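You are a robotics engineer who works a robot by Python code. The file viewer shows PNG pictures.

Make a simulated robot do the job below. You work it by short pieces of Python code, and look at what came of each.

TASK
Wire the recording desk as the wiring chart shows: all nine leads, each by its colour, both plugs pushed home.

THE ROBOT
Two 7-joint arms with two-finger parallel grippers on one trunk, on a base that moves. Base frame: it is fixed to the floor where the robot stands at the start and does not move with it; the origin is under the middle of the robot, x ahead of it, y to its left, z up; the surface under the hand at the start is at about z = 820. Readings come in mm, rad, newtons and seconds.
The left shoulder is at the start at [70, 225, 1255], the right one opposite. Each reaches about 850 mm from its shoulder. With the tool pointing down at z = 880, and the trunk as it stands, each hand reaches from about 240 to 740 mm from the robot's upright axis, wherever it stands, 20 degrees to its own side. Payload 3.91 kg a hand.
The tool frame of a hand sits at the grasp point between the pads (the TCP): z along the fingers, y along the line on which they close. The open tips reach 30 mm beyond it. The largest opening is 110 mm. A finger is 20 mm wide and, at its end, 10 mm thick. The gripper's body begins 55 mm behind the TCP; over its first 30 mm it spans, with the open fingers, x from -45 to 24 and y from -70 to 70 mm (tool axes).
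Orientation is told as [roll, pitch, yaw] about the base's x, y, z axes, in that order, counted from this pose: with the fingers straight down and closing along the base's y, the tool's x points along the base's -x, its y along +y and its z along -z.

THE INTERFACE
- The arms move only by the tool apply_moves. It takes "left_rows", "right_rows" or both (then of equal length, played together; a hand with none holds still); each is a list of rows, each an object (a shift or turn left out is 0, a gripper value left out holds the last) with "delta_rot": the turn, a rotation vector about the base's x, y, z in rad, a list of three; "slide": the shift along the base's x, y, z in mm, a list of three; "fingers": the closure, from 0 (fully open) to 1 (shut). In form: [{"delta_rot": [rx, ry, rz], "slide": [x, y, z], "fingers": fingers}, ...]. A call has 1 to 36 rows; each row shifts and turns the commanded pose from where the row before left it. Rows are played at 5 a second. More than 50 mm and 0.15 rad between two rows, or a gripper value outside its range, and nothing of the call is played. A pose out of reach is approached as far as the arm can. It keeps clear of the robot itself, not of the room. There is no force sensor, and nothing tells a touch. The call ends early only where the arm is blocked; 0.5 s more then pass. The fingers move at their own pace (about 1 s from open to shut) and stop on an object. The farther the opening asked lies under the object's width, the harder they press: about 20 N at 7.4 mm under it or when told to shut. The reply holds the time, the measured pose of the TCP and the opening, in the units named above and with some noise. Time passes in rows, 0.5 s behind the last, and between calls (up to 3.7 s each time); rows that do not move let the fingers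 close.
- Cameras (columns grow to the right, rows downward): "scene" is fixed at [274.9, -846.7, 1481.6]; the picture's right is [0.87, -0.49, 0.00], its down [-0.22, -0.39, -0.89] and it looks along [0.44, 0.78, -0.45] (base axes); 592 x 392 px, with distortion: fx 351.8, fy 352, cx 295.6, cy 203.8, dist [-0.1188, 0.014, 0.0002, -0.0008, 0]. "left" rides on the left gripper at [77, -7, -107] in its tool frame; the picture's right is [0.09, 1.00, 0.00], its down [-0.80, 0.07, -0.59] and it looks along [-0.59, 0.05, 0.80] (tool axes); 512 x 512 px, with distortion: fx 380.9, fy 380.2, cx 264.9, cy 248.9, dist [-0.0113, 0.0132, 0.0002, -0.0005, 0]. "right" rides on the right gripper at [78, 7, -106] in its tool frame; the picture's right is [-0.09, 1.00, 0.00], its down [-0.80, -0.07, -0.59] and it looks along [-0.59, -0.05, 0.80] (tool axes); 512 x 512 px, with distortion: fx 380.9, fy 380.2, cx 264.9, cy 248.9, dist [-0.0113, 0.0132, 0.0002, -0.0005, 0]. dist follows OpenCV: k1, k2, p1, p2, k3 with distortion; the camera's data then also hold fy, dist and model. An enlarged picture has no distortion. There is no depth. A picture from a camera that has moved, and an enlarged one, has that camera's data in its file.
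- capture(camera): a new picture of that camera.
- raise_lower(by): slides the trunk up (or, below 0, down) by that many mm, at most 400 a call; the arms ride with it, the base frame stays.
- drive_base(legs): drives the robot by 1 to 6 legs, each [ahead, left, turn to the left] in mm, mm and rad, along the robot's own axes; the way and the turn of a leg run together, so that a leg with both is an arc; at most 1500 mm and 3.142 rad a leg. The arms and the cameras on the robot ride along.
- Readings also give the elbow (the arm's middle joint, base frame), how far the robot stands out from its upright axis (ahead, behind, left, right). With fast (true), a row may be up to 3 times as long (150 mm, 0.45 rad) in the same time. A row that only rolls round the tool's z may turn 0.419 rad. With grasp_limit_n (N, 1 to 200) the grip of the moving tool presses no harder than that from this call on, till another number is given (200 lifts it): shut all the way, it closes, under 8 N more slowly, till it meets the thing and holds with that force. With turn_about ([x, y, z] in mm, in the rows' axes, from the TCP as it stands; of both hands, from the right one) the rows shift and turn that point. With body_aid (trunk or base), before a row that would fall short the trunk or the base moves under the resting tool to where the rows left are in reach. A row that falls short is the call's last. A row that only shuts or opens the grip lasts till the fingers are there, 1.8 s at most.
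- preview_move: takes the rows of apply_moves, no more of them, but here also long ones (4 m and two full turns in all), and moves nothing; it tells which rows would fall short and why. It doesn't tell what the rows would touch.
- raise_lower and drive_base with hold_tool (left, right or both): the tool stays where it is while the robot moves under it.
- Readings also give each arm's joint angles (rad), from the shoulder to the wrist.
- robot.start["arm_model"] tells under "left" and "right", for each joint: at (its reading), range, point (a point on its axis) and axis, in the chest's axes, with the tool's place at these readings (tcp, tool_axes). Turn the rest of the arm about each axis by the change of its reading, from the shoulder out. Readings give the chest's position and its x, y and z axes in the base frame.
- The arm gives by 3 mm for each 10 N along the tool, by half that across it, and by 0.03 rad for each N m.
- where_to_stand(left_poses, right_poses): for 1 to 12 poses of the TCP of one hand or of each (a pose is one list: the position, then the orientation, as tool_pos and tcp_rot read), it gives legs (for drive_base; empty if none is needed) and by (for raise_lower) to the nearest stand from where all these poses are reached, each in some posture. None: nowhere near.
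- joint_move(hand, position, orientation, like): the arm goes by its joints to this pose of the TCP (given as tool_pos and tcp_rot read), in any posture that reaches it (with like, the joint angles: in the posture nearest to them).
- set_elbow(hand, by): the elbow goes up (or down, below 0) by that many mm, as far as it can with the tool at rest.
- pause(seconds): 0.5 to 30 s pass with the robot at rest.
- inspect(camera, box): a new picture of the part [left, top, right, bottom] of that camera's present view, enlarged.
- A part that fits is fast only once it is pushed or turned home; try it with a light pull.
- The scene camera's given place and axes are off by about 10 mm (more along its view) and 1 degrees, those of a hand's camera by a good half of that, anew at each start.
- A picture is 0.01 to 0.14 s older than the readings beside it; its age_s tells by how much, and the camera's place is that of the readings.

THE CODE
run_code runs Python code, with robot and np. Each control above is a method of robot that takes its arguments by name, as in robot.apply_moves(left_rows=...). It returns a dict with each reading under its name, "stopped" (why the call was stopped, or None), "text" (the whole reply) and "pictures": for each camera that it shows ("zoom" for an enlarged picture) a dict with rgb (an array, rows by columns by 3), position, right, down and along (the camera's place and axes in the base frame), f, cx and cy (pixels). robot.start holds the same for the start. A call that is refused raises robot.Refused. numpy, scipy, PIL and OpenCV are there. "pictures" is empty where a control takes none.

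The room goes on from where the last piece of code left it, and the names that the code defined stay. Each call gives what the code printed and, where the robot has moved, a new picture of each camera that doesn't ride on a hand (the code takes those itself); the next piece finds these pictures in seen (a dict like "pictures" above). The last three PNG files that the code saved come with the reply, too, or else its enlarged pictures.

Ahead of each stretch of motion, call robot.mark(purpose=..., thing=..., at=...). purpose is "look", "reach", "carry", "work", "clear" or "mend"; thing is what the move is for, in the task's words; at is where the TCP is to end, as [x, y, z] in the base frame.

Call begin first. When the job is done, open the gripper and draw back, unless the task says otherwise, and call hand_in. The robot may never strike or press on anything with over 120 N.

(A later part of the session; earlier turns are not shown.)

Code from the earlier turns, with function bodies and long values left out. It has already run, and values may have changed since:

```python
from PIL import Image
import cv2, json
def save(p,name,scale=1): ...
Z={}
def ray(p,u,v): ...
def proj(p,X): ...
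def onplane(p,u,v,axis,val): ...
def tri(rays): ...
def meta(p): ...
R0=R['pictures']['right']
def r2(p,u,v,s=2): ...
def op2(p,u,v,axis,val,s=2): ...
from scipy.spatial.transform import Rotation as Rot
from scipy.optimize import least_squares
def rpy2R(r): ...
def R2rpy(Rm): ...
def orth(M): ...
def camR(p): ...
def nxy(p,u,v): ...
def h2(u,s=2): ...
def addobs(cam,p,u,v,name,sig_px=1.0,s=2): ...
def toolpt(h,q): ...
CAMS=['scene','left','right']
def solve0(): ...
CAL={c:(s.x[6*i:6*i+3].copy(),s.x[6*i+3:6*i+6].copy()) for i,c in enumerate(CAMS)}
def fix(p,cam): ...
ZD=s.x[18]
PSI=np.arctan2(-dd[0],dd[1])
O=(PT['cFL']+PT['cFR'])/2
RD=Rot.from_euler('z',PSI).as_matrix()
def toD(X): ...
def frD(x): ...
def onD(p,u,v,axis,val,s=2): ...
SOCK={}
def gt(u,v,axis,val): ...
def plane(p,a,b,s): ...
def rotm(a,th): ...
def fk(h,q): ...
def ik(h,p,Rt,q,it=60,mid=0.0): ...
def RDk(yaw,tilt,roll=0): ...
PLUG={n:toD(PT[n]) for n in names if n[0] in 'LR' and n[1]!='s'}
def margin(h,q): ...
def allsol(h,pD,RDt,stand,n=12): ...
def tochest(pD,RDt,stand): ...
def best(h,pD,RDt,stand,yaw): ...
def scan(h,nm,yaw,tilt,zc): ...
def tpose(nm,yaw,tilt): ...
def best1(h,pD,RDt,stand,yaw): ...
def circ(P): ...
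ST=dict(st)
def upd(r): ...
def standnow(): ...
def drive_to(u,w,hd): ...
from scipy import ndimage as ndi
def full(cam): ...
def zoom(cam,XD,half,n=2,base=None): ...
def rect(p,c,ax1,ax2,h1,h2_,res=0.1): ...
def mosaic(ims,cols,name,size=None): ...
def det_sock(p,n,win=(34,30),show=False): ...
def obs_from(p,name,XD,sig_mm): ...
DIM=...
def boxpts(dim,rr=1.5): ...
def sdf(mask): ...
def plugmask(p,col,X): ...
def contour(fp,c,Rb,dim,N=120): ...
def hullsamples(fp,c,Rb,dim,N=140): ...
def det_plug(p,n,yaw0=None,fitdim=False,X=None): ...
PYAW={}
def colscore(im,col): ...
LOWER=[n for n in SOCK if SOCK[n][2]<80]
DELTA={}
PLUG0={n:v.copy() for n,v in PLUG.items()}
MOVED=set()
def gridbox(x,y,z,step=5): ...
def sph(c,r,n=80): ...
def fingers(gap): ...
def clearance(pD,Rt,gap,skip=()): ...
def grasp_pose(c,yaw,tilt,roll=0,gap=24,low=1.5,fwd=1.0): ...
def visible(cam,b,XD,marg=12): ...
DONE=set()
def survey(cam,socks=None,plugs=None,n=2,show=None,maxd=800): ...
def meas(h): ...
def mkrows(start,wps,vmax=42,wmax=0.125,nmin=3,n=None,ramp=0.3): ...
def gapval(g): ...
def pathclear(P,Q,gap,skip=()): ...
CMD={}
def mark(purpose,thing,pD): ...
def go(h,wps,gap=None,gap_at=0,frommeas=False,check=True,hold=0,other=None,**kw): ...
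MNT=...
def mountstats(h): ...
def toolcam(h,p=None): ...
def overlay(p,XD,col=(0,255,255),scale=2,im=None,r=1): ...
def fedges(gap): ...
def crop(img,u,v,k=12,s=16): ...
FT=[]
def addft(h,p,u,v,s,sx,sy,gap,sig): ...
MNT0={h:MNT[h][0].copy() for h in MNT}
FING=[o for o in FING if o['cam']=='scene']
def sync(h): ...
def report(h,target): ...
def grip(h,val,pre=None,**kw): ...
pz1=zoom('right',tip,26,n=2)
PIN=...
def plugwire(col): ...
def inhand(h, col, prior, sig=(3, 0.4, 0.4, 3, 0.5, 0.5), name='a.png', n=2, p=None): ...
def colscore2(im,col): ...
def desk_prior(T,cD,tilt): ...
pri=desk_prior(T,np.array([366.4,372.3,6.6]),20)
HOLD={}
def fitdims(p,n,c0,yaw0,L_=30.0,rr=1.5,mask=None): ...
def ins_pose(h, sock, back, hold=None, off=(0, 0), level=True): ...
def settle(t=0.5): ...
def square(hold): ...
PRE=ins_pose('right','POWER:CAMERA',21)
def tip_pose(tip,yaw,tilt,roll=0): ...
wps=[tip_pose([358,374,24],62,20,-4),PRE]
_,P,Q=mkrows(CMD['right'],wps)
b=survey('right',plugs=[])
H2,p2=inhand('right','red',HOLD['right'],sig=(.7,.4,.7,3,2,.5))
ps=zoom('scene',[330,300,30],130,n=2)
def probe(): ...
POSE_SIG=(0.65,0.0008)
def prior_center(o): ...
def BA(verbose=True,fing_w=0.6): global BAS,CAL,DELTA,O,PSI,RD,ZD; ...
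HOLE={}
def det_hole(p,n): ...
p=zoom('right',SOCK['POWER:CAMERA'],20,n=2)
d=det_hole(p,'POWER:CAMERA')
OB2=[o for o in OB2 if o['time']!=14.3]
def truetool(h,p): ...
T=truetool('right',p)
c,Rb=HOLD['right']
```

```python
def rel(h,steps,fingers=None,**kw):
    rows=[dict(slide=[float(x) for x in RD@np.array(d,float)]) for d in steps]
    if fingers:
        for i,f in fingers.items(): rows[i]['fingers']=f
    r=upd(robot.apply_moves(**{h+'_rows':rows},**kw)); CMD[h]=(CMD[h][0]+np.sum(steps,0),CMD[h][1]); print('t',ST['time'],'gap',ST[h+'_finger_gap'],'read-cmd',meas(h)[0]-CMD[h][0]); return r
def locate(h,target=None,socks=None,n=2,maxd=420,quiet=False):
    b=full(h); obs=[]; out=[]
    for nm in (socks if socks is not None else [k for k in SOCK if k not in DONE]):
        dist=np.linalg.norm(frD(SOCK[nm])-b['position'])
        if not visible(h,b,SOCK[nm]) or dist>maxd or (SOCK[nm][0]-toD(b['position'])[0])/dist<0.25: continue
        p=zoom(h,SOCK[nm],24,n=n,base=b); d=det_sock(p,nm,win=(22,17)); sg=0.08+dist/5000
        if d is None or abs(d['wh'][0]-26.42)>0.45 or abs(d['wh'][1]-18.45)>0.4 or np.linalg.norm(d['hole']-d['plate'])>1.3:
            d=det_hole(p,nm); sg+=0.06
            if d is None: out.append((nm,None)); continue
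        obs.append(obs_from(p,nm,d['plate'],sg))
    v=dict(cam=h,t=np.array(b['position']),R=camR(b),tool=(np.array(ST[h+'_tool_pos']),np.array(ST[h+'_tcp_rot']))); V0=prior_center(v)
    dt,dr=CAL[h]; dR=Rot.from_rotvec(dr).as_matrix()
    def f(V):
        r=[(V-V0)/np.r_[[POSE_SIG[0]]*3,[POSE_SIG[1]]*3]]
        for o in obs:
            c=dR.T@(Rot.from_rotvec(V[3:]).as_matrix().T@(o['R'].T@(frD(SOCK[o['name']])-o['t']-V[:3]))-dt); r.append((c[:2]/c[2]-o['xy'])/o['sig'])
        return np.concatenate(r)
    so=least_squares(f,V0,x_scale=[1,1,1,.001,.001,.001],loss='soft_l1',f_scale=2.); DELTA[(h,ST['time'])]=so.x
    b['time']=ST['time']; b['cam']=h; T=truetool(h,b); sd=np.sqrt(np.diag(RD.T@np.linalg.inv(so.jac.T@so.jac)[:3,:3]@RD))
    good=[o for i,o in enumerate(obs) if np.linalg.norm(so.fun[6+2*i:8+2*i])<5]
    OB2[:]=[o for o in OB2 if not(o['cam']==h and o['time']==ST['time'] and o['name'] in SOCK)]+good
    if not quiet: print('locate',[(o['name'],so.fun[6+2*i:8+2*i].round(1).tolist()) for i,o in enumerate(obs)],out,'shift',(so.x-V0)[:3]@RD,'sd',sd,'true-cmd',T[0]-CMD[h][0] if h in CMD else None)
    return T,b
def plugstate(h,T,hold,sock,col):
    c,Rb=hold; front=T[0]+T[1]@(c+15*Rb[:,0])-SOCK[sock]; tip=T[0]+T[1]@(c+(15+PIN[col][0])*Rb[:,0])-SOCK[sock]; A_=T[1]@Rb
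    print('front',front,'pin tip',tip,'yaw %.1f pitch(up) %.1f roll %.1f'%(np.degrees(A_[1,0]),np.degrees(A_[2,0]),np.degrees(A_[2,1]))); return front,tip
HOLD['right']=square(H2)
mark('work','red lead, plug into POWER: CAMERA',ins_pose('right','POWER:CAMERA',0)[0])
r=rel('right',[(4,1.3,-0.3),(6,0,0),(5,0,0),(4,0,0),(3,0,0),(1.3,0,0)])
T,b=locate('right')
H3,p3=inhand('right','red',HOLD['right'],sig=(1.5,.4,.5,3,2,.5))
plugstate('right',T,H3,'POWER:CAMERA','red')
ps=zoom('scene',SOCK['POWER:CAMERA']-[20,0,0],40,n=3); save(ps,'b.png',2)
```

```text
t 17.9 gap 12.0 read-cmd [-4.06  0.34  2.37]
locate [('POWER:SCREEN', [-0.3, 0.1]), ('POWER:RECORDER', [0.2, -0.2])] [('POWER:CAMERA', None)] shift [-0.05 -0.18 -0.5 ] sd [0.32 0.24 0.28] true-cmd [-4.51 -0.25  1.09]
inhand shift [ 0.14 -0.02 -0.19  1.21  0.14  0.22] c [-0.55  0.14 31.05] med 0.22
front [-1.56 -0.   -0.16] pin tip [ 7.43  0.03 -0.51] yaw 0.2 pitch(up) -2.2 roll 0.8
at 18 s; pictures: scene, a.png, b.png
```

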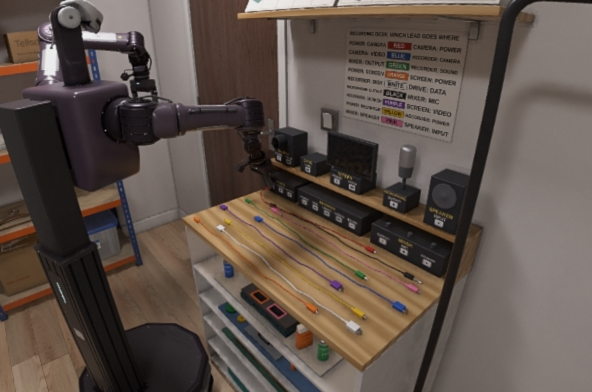

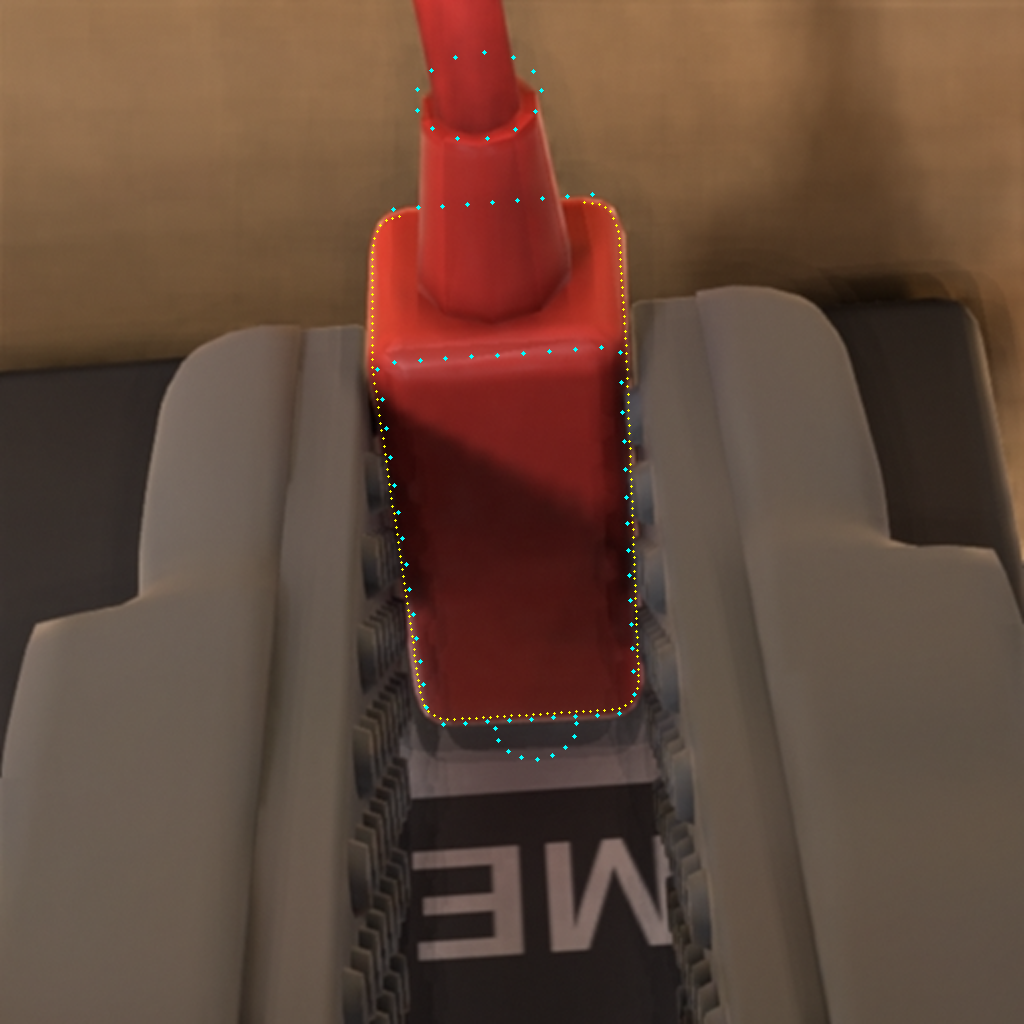

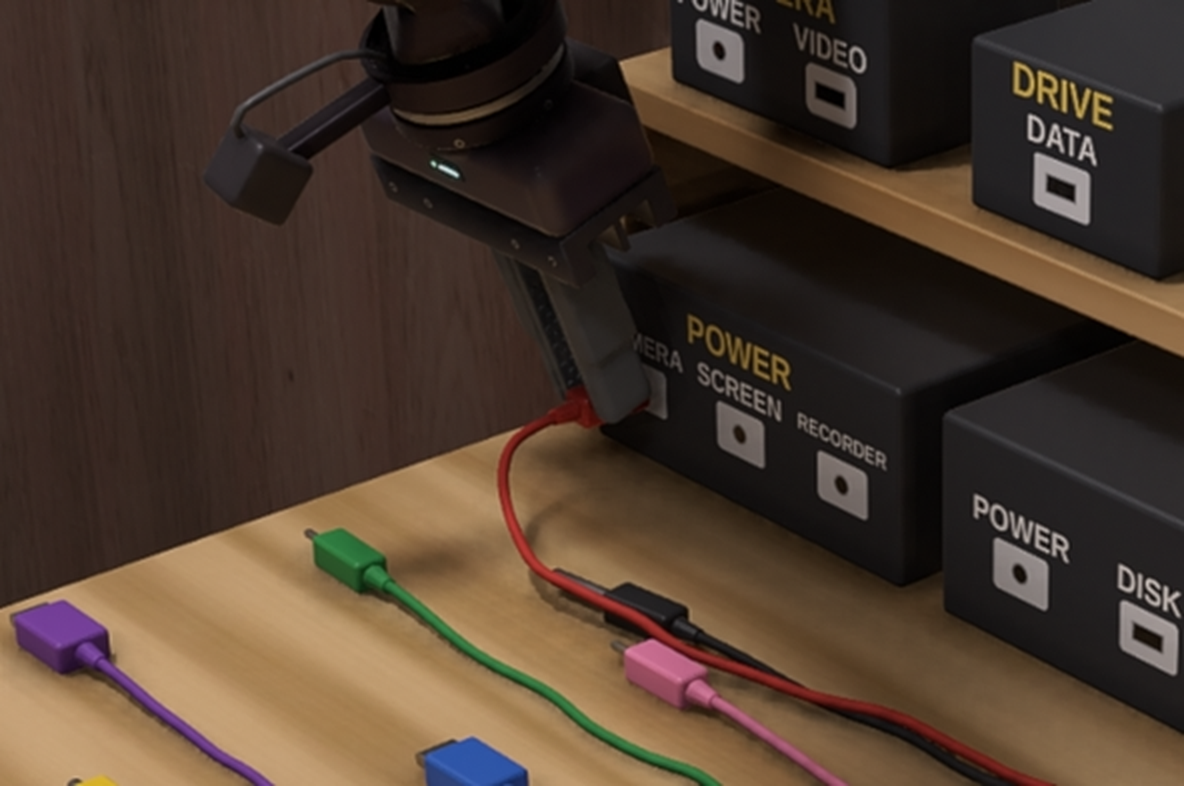

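```python
r=rel('right',[(1.5,0,0),(1.5,0,0)])
T,b=locate('right')
H3,p3=inhand('right','red',HOLD['right'],sig=(1.5,.4,.5,3,2,.5))
plugstate('right',T,H3,'POWER:CAMERA','red')
print(ST['chest position'],ST['right_tcp_rot'])
```

```text
t 18.4 gap 12.0 read-cmd [-6.84  1.32  3.37]
locate [('POWER:SCREEN', [-1.0, -0.1]), ('POWER:RECORDER', [0.8, 0.0])] [('POWER:CAMERA', None)] shift [ 0.54 -0.52 -0.74] sd [0.35 0.26 0.31] true-cmd [-6.46  0.02  1.45]
inhand shift [ 0.17 -0.04 -0.18  1.09  0.13  0.2 ] c [-0.57  0.12 31.05] med 0.21
front [-0.6   0.21  0.12] pin tip [ 8.39  0.23 -0.27] yaw 0.2 pitch(up) -2.4 roll 0.7
[178.9, 263.0, 1257.7] [-0.007, -0.342, 0.214]
at 18 s; pictures: scene, a.png
```

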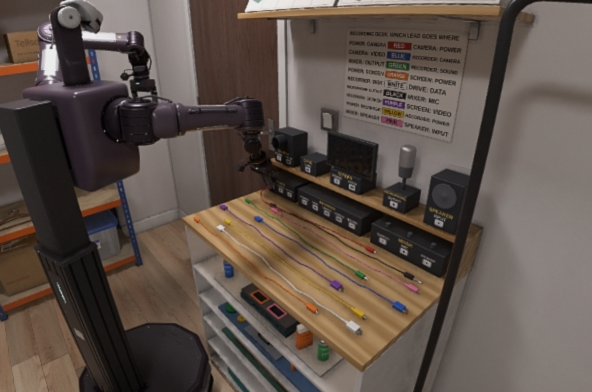

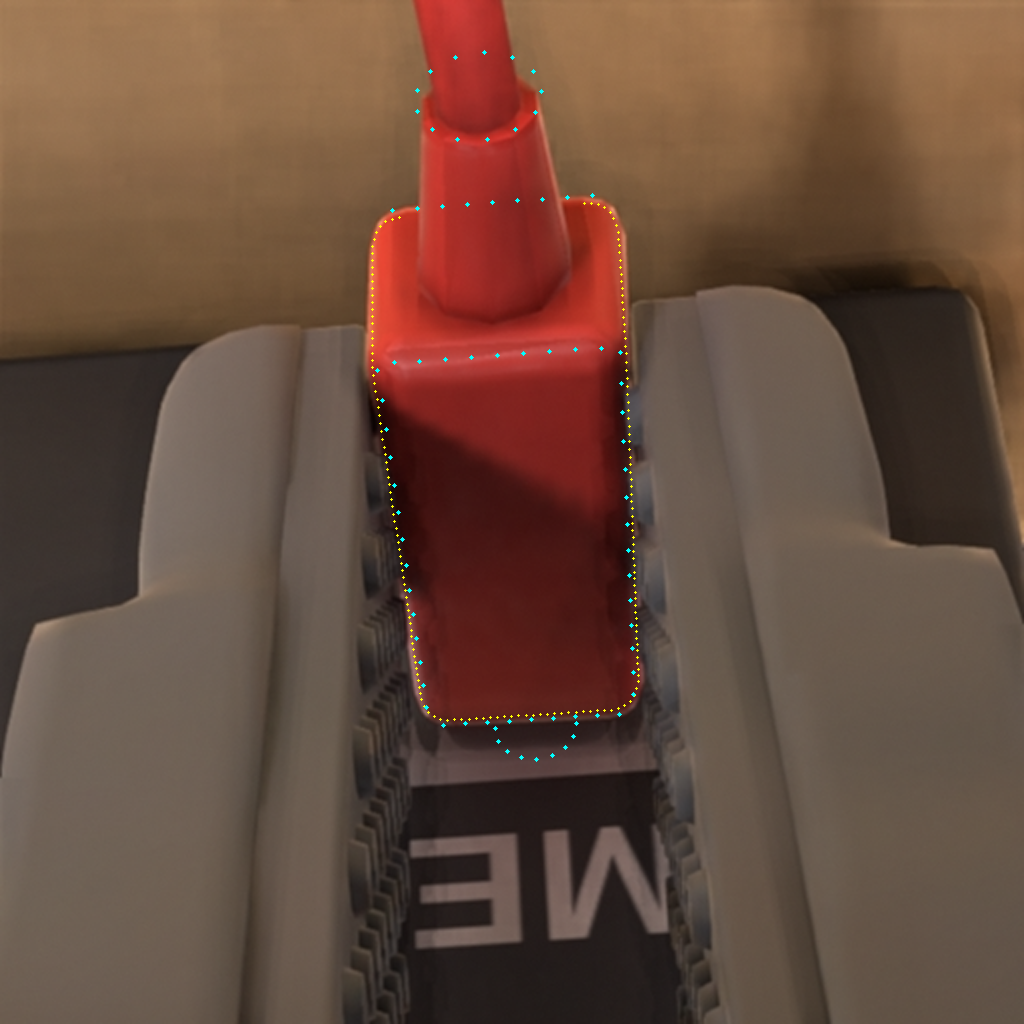

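```python
r=rel('right',[(1.0,0,-0.3),(1.0,0,-0.3)])
T,b=locate('right')
H3,p4=inhand('right','red',HOLD['right'],sig=(1.5,.4,.5,3,2,.5))
plugstate('right',T,H3,'POWER:CAMERA','red')
print(ST['chest position'],ST['right_tcp_rot'],r['text'][:200])
```

```text
t 19.0 gap 12.0 read-cmd [-8.73  1.4   3.97]
locate [('POWER:SCREEN', [-1.0, 0.2]), ('POWER:RECORDER', [0.8, -0.3])] [('POWER:CAMERA', None)] shift [ 0.49 -0.53 -0.78] sd [0.35 0.26 0.31] true-cmd [-8.41  0.1   2.02]
inhand shift [ 0.18 -0.05 -0.19  1.17  0.06  0.17] c [-0.58  0.12 31.07] med 0.21
front [-0.56  0.27  0.07] pin tip [ 8.43  0.3  -0.31] yaw 0.2 pitch(up) -2.4 roll 0.8
[178.2, 262.7, 1258.0] [-0.008, -0.342, 0.216] time: 19.0
left_tool_pos: [441.7, 759.3, 1187.1]
left_tcp_rot: [-0.002, 0.0, 0.562]
left_finger_gap: 110.0
left_joint angles: [-0.504, 2.539, 0.614, 1.686, -1.295, 0.78, 2.346]
left_elbow: [149.1, 696
at 19 s; pictures: scene, a.png
```

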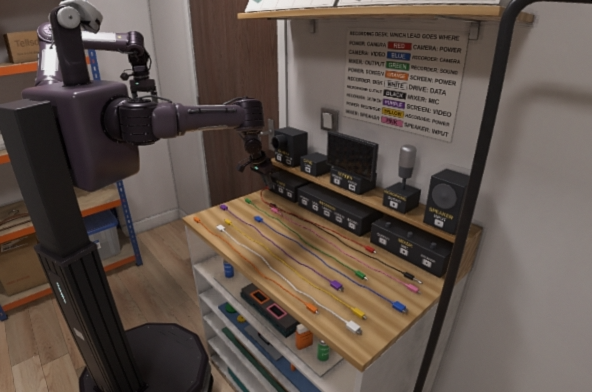

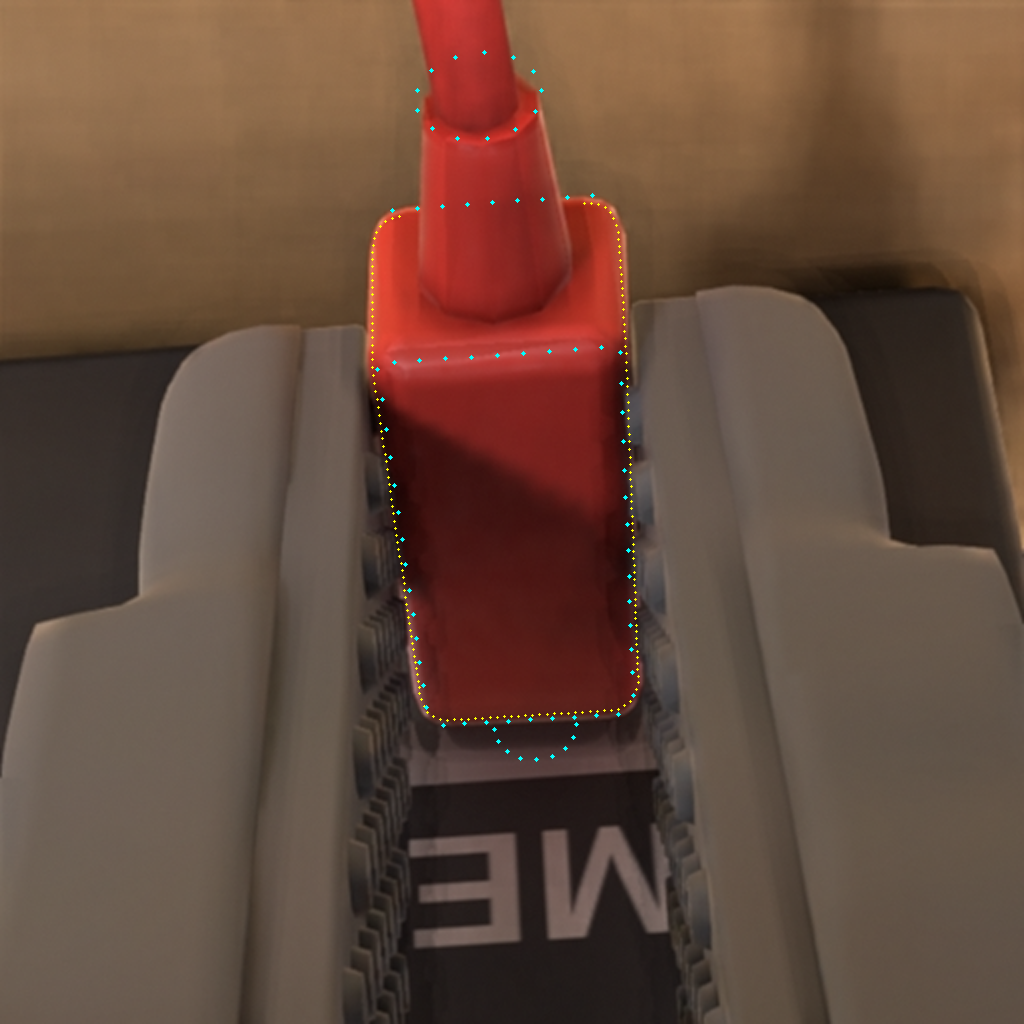

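```python
r=rel('right',[(-4,0,0.6),(-3.4,0,0),(-2,0,0)])
T,b=locate('right')
H3,p5=inhand('right','red',HOLD['right'],sig=(1.5,.4,.5,3,2,.5))
plugstate('right',T,H3,'POWER:CAMERA','red')
print(ST['chest position'],ST['right_tcp_rot'])
```

```text
t 19.9 gap 12.0 read-cmd [0.28 1.48 3.07]
locate [('POWER:SCREEN', [-0.7, -0.0]), ('POWER:RECORDER', [0.6, 0.0])] [('POWER:CAMERA', None)] shift [ 0.58 -0.3  -0.37] sd [0.34 0.25 0.29] true-cmd [0.5  0.1  1.21]
inhand shift [ 0.19 -0.03 -0.17  1.02  0.01  0.18] c [-0.59  0.14 31.06] med 0.21
front [-0.67  0.34  0.2 ] pin tip [ 8.32  0.35 -0.06] yaw 0.0 pitch(up) -1.7 roll 0.8
[180.9, 263.1, 1258.9] [-0.004, -0.353, 0.213]
at 20 s; pictures: scene, a.png
```

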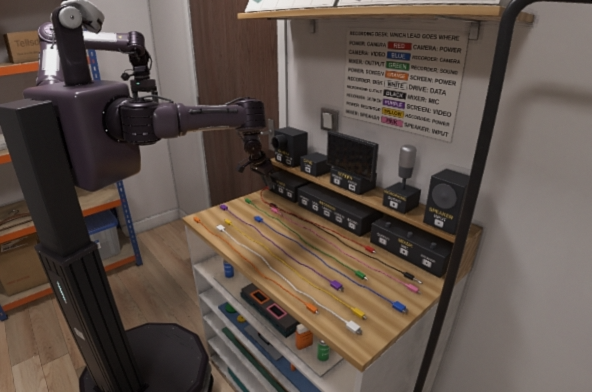

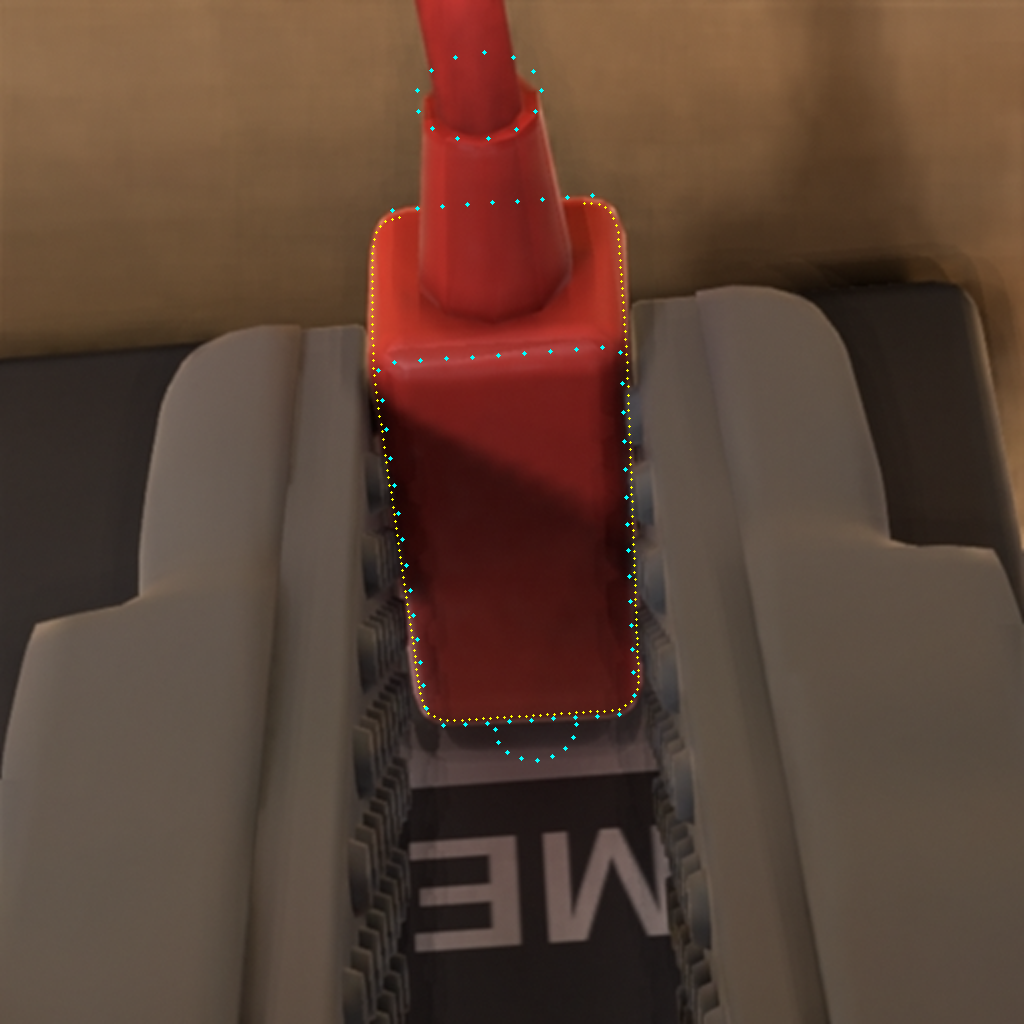

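```python
def relpose(x,y,ztip,yaw,tilt):
    s_=standnow(); Rb=rotm([0,0,1],np.radians(s_[2])); tip=np.array([s_[0],s_[1],ztip])+Rb@[x,y,0]
    return tip_pose(tip,s_[2]+yaw,tilt)
def release(h,wps,gap=30,undo=(0,0,0),other=None,**kw):
    start=(CMD[h][0]+undo,CMD[h][1])
    rows,P,Q=mkrows(start,wps,**kw)
    rows=[dict(slide=[float(x) for x in RD@np.array(undo,float)],fingers=gapval(gap)),dict(slide=[0,0,0]),dict(slide=[0,0,0])]+rows
    args={h+'_rows':rows}
    print('clear',pathclear(P,Q,gap))
    t=robot.preview_move(**args)['text']
    if not t.startswith('every row is in reach'): print('PREVIEW:',t); raise RuntimeError('not in reach')
    r=upd(robot.apply_moves(**args)); CMD[h]=wps[-1]
    print(h,len(rows),'rows t',ST['time'],'err',meas(h)[0]-CMD[h][0],'gap',ST[h+'_finger_gap'],'q',np.array(ST[h+'_joint angles'])); return r
DONE.add('POWER:CAMERA'); MOVED|={'Rred','Lblack','Rblack'}
IDLE=relpose(440,-220,170,45,30)
mark('clear','red lead, plug in POWER: CAMERA',IDLE[0])
C=CMD['right']
r=release('right',[(C[0]+[-18,0,42],C[1]),IDLE],undo=np.array([1.5,0,0.8]))
b=full('right'); save(b,'r.png',2)
ps=zoom('scene',SOCK['POWER:CAMERA']-[20,0,0],40,n=3); save(ps,'a.png',2)
r=robot.inspect(camera='scene',box=[170,170,470,370]); save(r['pictures']['zoom'],'b.png',2)
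```

```text
clear (('fing:power', 6.2), 0)
right 18 rows t 23.9 err [ 0.57 -0.38  1.19] gap 30.0 q [ 1.73  1.44 -1.78  2.27 -0.99 -0.04  1.59]
at 24 s; pictures: scene, r.png, a.png, b.png
```

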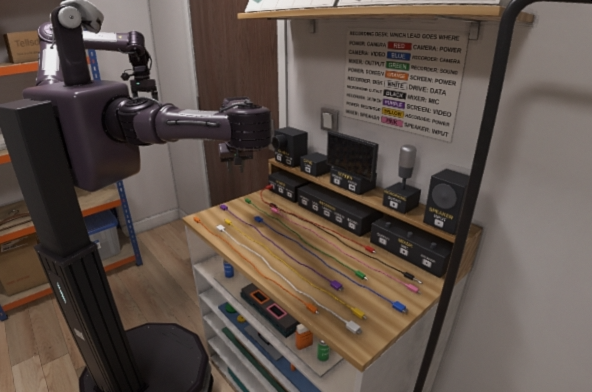

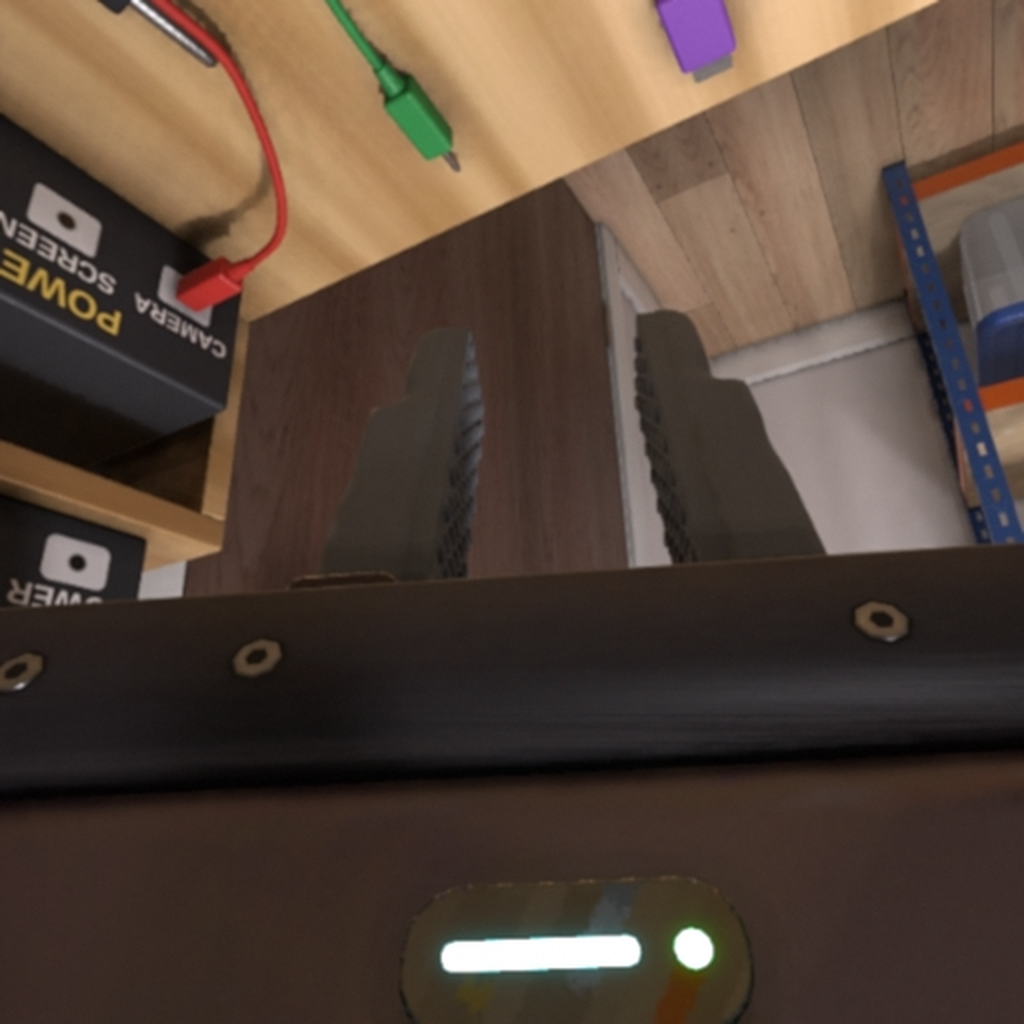

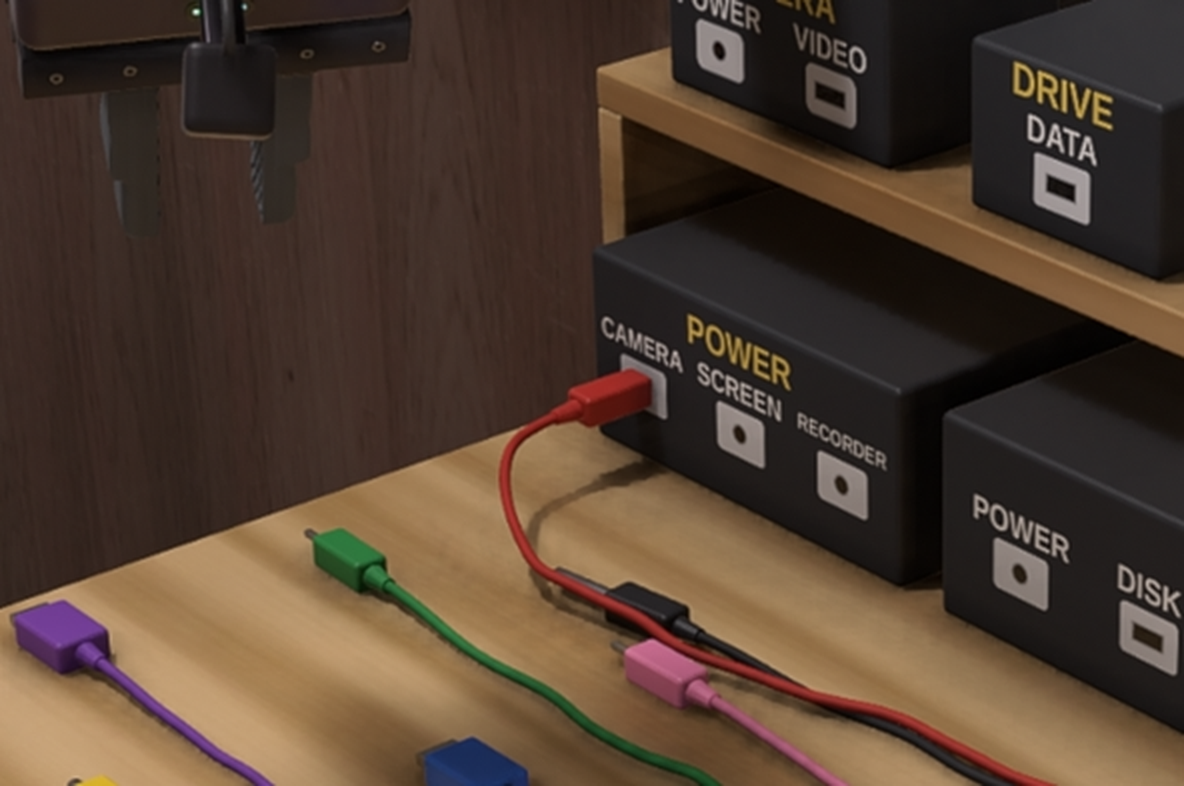

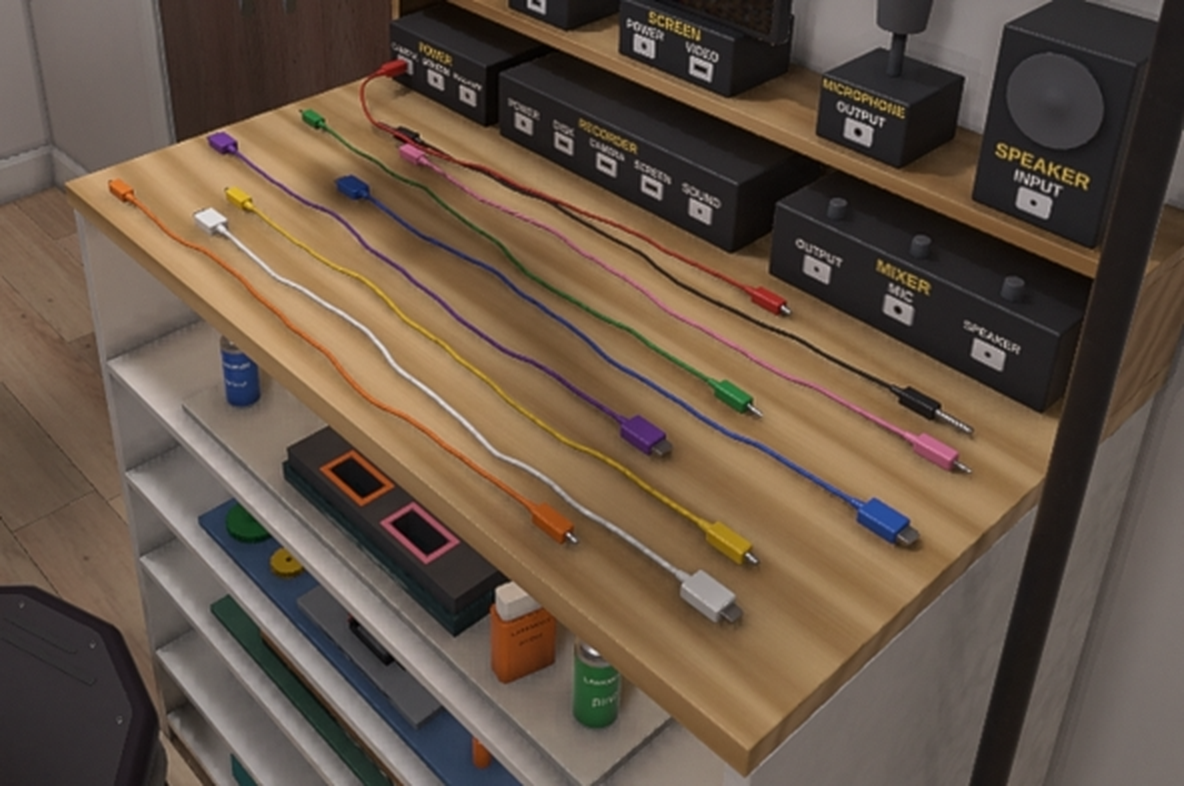

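```python
def scene_plug(n,guess=None,yaw0=None,show=None):
    X=PLUG[n] if guess is None else np.array(guess,float)
    p=zoom('scene',X,45,n=3); d=det_plug(p,n,X=X,yaw0=yaw0); PLUG[n]=np.r_[d['c'][:2],6]; PYAW[n]=d['yaw']; print(n,PLUG[n],round(d['yaw'],1),round(d['med'],2))
    return d['im']
FZ5=fix(Z[5],'scene')
ims=[scene_plug('Rred',onD(FZ5,768,299,2,6)),scene_plug('Rblack',yaw0=-90)]
mosaic(ims,2,'a.png')
for yo,roll in [(0,0),(10,0),(15,0),(20,0),(25,0),(10,6),(14,6),(16,4),(10,10)]:
    pD,Rt=grasp_pose(PLUG['Rred'],PYAW['Rred']+yo,45,roll,gap=28); print(yo,roll,(pD+30*Rt[:,2]),clearance(pD,Rt,30)[:4])
WAY=[([335,-100,150],-65),([305,130,390],-35),([300,380,455],-5),([310,550,370],0),([335,555,220],0),([385,450,160],0),([420,375,150],0)]
out=[]
Gq=grasp_pose(PLUG['Rred'],PYAW['Rred']+16,45,4,gap=28)
for wb in (100,50,0,-50,-100):
    for hd in (-10,-20,-30):
        for zc in (1255,):
            ms=[best1('left',*Gq,(-300,wb,hd,zc),-70)[0]]+[best1('left',*tip_pose(t,y,45),(-300,wb,hd,zc),y)[0] for t,y in WAY]
            out.append((round(min(ms),2),wb,hd,zc,np.round(ms,2)))
for o in sorted(out,key=lambda a:-a[0])[:6]: print(o)
```

```text
Rred [ 361.3  -171.31    6.  ] -91.3 0.19
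Rblack [ 337.48 -333.47    6.  ] -90.3 0.28
0 0 [ 361.27 -172.31    8.57] [('body:rec', -13.3), ('fing:desk', 1.5), ('body:shelf', 2.8), ('fing:mixer', 7.9)]
10 0 [ 361.45 -172.3     8.57] [('body:rec', -6.1), ('fing:desk', 1.5), ('fing:mixer', 10.2), ('body:shelf', 15.6)]
15 0 [ 361.53 -172.29    8.57] [('body:rec', -0.9), ('fing:desk', 1.5), ('fing:mixer', 11.3), ('body:shelf', 19.9)]
20 0 [ 361.62 -172.26    8.57] [('fing:desk', 1.5), ('body:rec', 3.5), ('fing:mixer', 12.4), ('body:shelf', 25.0)]
25 0 [ 361.7  -172.23    8.57] [('fing:desk', 1.5), ('body:rec', 8.4), ('fing:mixer', 12.6), ('body:mixer', 29.7)]
10 6 [ 360.92 -172.38   11.04] [('body:rec', -0.4), ('fing:desk', 1.4), ('fing:mixer', 13.3), ('body:shelf', 20.8)]
14 6 [ 361.   -172.41   11.04] [('fing:desk', 1.4), ('body:rec', 4.4), ('fing:mixer', 13.9), ('body:shelf', 25.0)]
16 4 [ 361.27 -172.36   10.23] [('fing:desk', 1.4), ('body:rec', 4.1), ('fing:mixer', 13.3), ('body:shelf', 24.6)]
10 10 [ 360.29 -172.48   12.63] [('fing:desk', 1.3), ('body:rec', 4.2), ('fing:mixer', 15.2), ('body:shelf', 26.5)]
(np.float64(0.12), -100, -20, 1255, array([0.83, 0.37, 0.12, 0.29, 0.17, 0.56, 0.75, 0.73]))
(np.float64(0.1), -50, -20, 1255, array([0.75, 0.4 , 0.1 , 0.23, 0.3 , 0.64, 0.65, 0.6 ]))
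(np.float64(0.06), -100, -30, 1255, array([0.68, 0.23, 0.06, 0.21, 0.4 , 0.51, 0.53, 0.62]))
(np.float64(-0.01), 0, -20, 1255, array([ 0.65,  0.46,  0.06, -0.01,  0.33,  0.6 ,  0.51,  0.5 ]))
(np.float64(-0.01), -50, -30, 1255, array([ 0.73,  0.25, -0.01,  0.21,  0.34,  0.42,  0.5 ,  0.55]))
(np.float64(-0.04), 100, -30, 1255, array([ 0.6 ,  0.47, -0.04,  0.03,  0.25,  0.3 ,  0.25,  0.28]))
at 24 s; pictures: a.png
```

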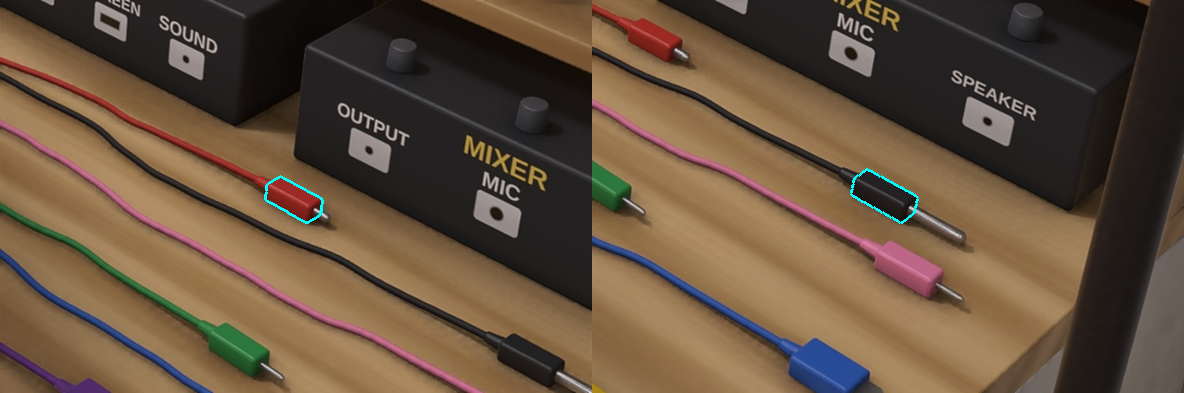

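```python
RDY=relpose(470,200,170,-45,44)
p_,R_=tochest(*RDY,standnow()); q,e=ik('left',p_,R_,[1.7,1.2,-1.8,2.0,-1.0,0,1.4],it=60,mid=0.3); print(q,e)
Gq=grasp_pose(PLUG['Rred'],PYAW['Rred']+20,44,1.5,gap=27)
mark('reach','red lead, second plug',Gq[0])
try:
    r=upd(robot.joint_move(hand='left',position=[float(v) for v in frD(RDY[0])],orientation=[float(v) for v in R2rpy(RD@RDY[1])],like=[float(v) for v in q]))
    print(r['text']); CMD['left']=RDY
except robot.Refused as ex: print('refused',ex)
```

```text
[ 1.4   1.51 -1.62  2.24 -0.63 -0.06  1.42] 0.00015731813788104267
time: 28.9
left_tool_pos: [447.0, 686.6, 1010.3]
left_tcp_rot: [-0.006, -0.762, -0.213]
left_finger_gap: 110.0
left_joint angles: [1.168, 1.522, -1.374, 2.248, -0.658, -0.058, 1.426]
left_elbow: [-13.9, 757.9, 1247.2]
right_tool_pos: [663.2, 297.2, 1016.3]
right_tcp_rot: [0.003, -0.524, 1.348]
right_finger_gap: 30.0
right_joint angles: [1.801, 1.438, -1.854, 2.269, -0.983, -0.031, 1.599]
right_elbow: [561.3, -109.9, 1264.1]
trunk travel left (down, up): [-750.0, 190.0]
robot x, y, heading: [176.4, 262.3, 0.564]
stands out: [521.0, 265.0, 592.0, 589.0]
chest position: [180.0, 262.3, 1257.7]
chest axes: [[0.8463, 0.5326, -0.0028], [-0.5326, 0.8463, -0.0001], [0.0024, 0.0016, 1.0]]
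at 29 s; pictures: scene
```

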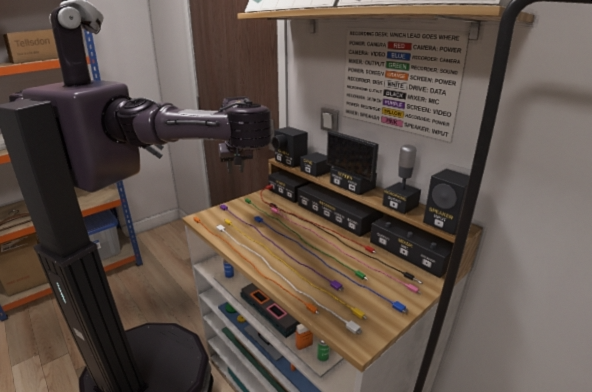

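```python
FR0=fix(R0,'right')
for uv in [(0,388),(177,333),(15,470),(0,0),(0,250),(300,0),(0,520),(50,510)]: print(uv,onD(FR0,*uv,2,-ZD))
Image.fromarray(cv2.resize(R0['rgb'][130:310,0:180],None,fx=5,fy=5,interpolation=cv2.INTER_CUBIC)).save('a.png')
b=survey('left',maxd=900); save(b,'l.png',2)
```

```text
(0, 388) [  281.01 -1344.92  -818.93]
(177, 333) [ 284.12 -940.56 -818.93]
(15, 470) [  455.36 -1452.68  -818.93]
(0, 0) [-255.23 -890.77 -818.93]
(0, 250) [   51.96 -1151.89  -818.93]
(300, 0) [-123.6  -466.13 -818.93]
(0, 520) [  559.45 -1579.19  -818.93]
(50, 510) [  569.14 -1452.27  -818.93]
left [('POWER:SCREEN', None), ('POWER:RECORDER', None), ('RECORDER:POWER', None), ('RECORDER:DISK', [-5.78, 0.6]), ('CAMERA:POWER', None), ('CAMERA:VIDEO', None), ('DRIVE:DATA', None), ('Lgreen', [0.26, -3.76], 86.8), ('Lpink', [0.21, -6.32], 90.9)]
at 29 s; pictures: a.png, l.png
```

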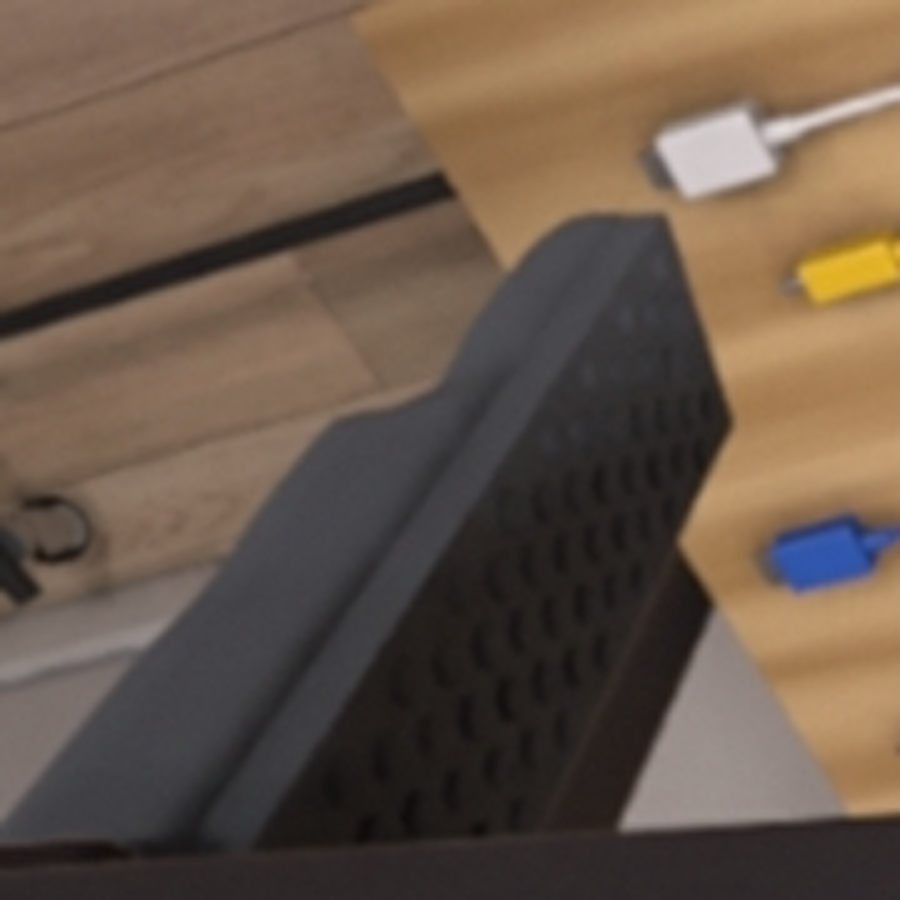

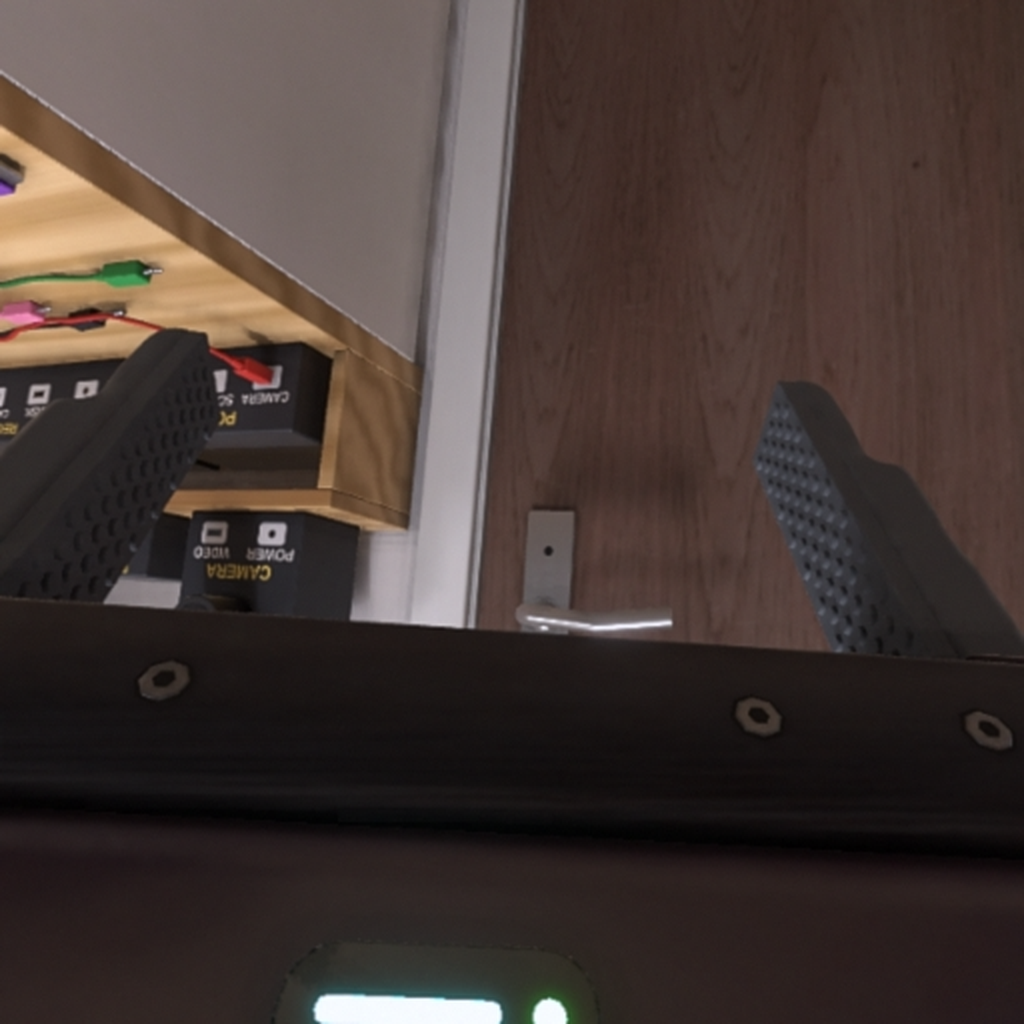

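```python
for nm in ['CAMERA:POWER','CAMERA:VIDEO','RECORDER:POWER','RECORDER:CAMERA']:
    p=zoom('left',SOCK[nm],30,n=2,base=b)
    d=det_sock(p,nm,win=(30,22)) if p else None
    print(nm,d and (d['plate']-SOCK[nm],d['wh']))
    if d and abs(d['wh'][0]-26.4)<0.7 and abs(d['wh'][1]-18.45)<0.5: OB2.append(obs_from(p,nm,d['plate'],0.25))
BA()
def torel(pose):
    s_=standnow(); Rb=rotm([0,0,1],np.radians(s_[2])); return Rb.T@(pose[0]-[s_[0],s_[1],0]),Rb.T@pose[1]
def fromrel(pose):
    s_=standnow(); Rb=rotm([0,0,1],np.radians(s_[2])); return Rb@pose[0]+[s_[0],s_[1],0],Rb@pose[1]
def avgpose(h):
    a=meas(h); b_=toolcam(h); return (a[0]+b_[0])/2,orth(a[1]+b_[1])
def arc_pts(s0,s1,n=9):
    th=np.radians(s1[2]-s0[2]); T=np.array(s1[:2])-s0[:2]; out=[]
    V=lambda t:(np.array([[np.sin(t),-(1-np.cos(t))],[1-np.cos(t),np.sin(t)]])/t if abs(t)>1e-6 else np.eye(2))
    d=np.linalg.solve(V(th),T)
    return np.array([np.r_[np.array(s0[:2])+V(th*k)@d*k,s0[2]+np.degrees(th*k)] for k in np.linspace(0,1,n)])
print(arc_pts(standnow(),[-303,-80,-20]).round().tolist())
```

```text
CAMERA:POWER (array([ 0.  , -2.84,  1.01]), (np.float64(25.90112779060707), np.float64(17.958763856405564)))
CAMERA:VIDEO (array([ 0.  , -3.35,  1.22]), (np.float64(26.078739566366906), np.float64(17.994192031305126)))
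RECORDER:POWER None
RECORDER:CAMERA None
scene [-4.26  8.49 16.42] [-0.64 -0.13  0.13] +- [1.63 1.14 1.54] [0.05 0.07 0.06]
left [7.81 1.01 2.2 ] [ 0.14 -0.15 -0.28] +- [0.58 0.63 0.6 ] [0.09 0.08 0.05]
right [-4.31  8.19  4.95] [-0.19 -0.36  0.04] +- [0.42 0.53 0.52] [0.07 0.07 0.06]
mount [ 0.08  0.06 -0.31  0.05 -0.03  0.13] finger [ 9.5   0.77 29.56] ft res 1.1
('right', 2.6) true-picture [-0.47  0.84  1.05] true-reading [-0.52 -0.2  -0.69] [ 0.02  0.02 -0.03]
('right', 4.6) true-picture [-0.2   0.78  0.9 ] true-reading [ 0.89 -0.43  0.29] [-0.01  0.05 -0.01]
('right', 8.3) true-picture [-0.96  0.59  0.35] true-reading [ 0.93 -0.58 -0.96] [-0.04 -0.05 -0.  ]
('right', 16.3) true-picture [0.58 0.49 2.11] true-reading [-0.06 -1.09 -0.81] [-0.01 -0.02 -0.01]
('right', 17.9) true-picture [0.06 0.32 0.53] true-reading [-0.7  -0.31 -0.96] [-0.01  0.04 -0.03]
('right', 18.4) true-picture [0.43 0.53 0.72] true-reading [ 0.12 -1.2  -1.62] [-0.   -0.03  0.03]
('right', 19.0) true-picture [0.31 0.43 0.57] true-reading [ 0.12 -1.12 -1.55] [-0.05  0.01 -0.01]
('right', 19.9) true-picture [0.67 0.88 1.44] true-reading [-0.07 -1.1  -1.61] [ 0.01  0.05 -0.08]
ZD 818.97+-0.63 psi 12.186+-0.066 uU 435.12 zL 29.89 zU 149.83 O [547.19 -48.76 818.97] sd uL 0.57 rms 0.32 95 worst [('Lpink', 'left', 28.9, 1.3), ('POWER:CAMERA', 'right', 16.3, 1.2)]
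[[-297.0, 382.0, 20.0], [-280.0, 326.0, 15.0], [-268.0, 268.0, 10.0], [-261.0, 210.0, 5.0], [-259.0, 151.0, 0.0], [-262.0, 92.0, -5.0], [-271.0, 33.0, -10.0], [-284.0, -24.0, -15.0], [-303.0, -80.0, -20.0]]
at 29 s; pictures: 402_zoom.png, 403_zoom.png, 404_zoom.png
```

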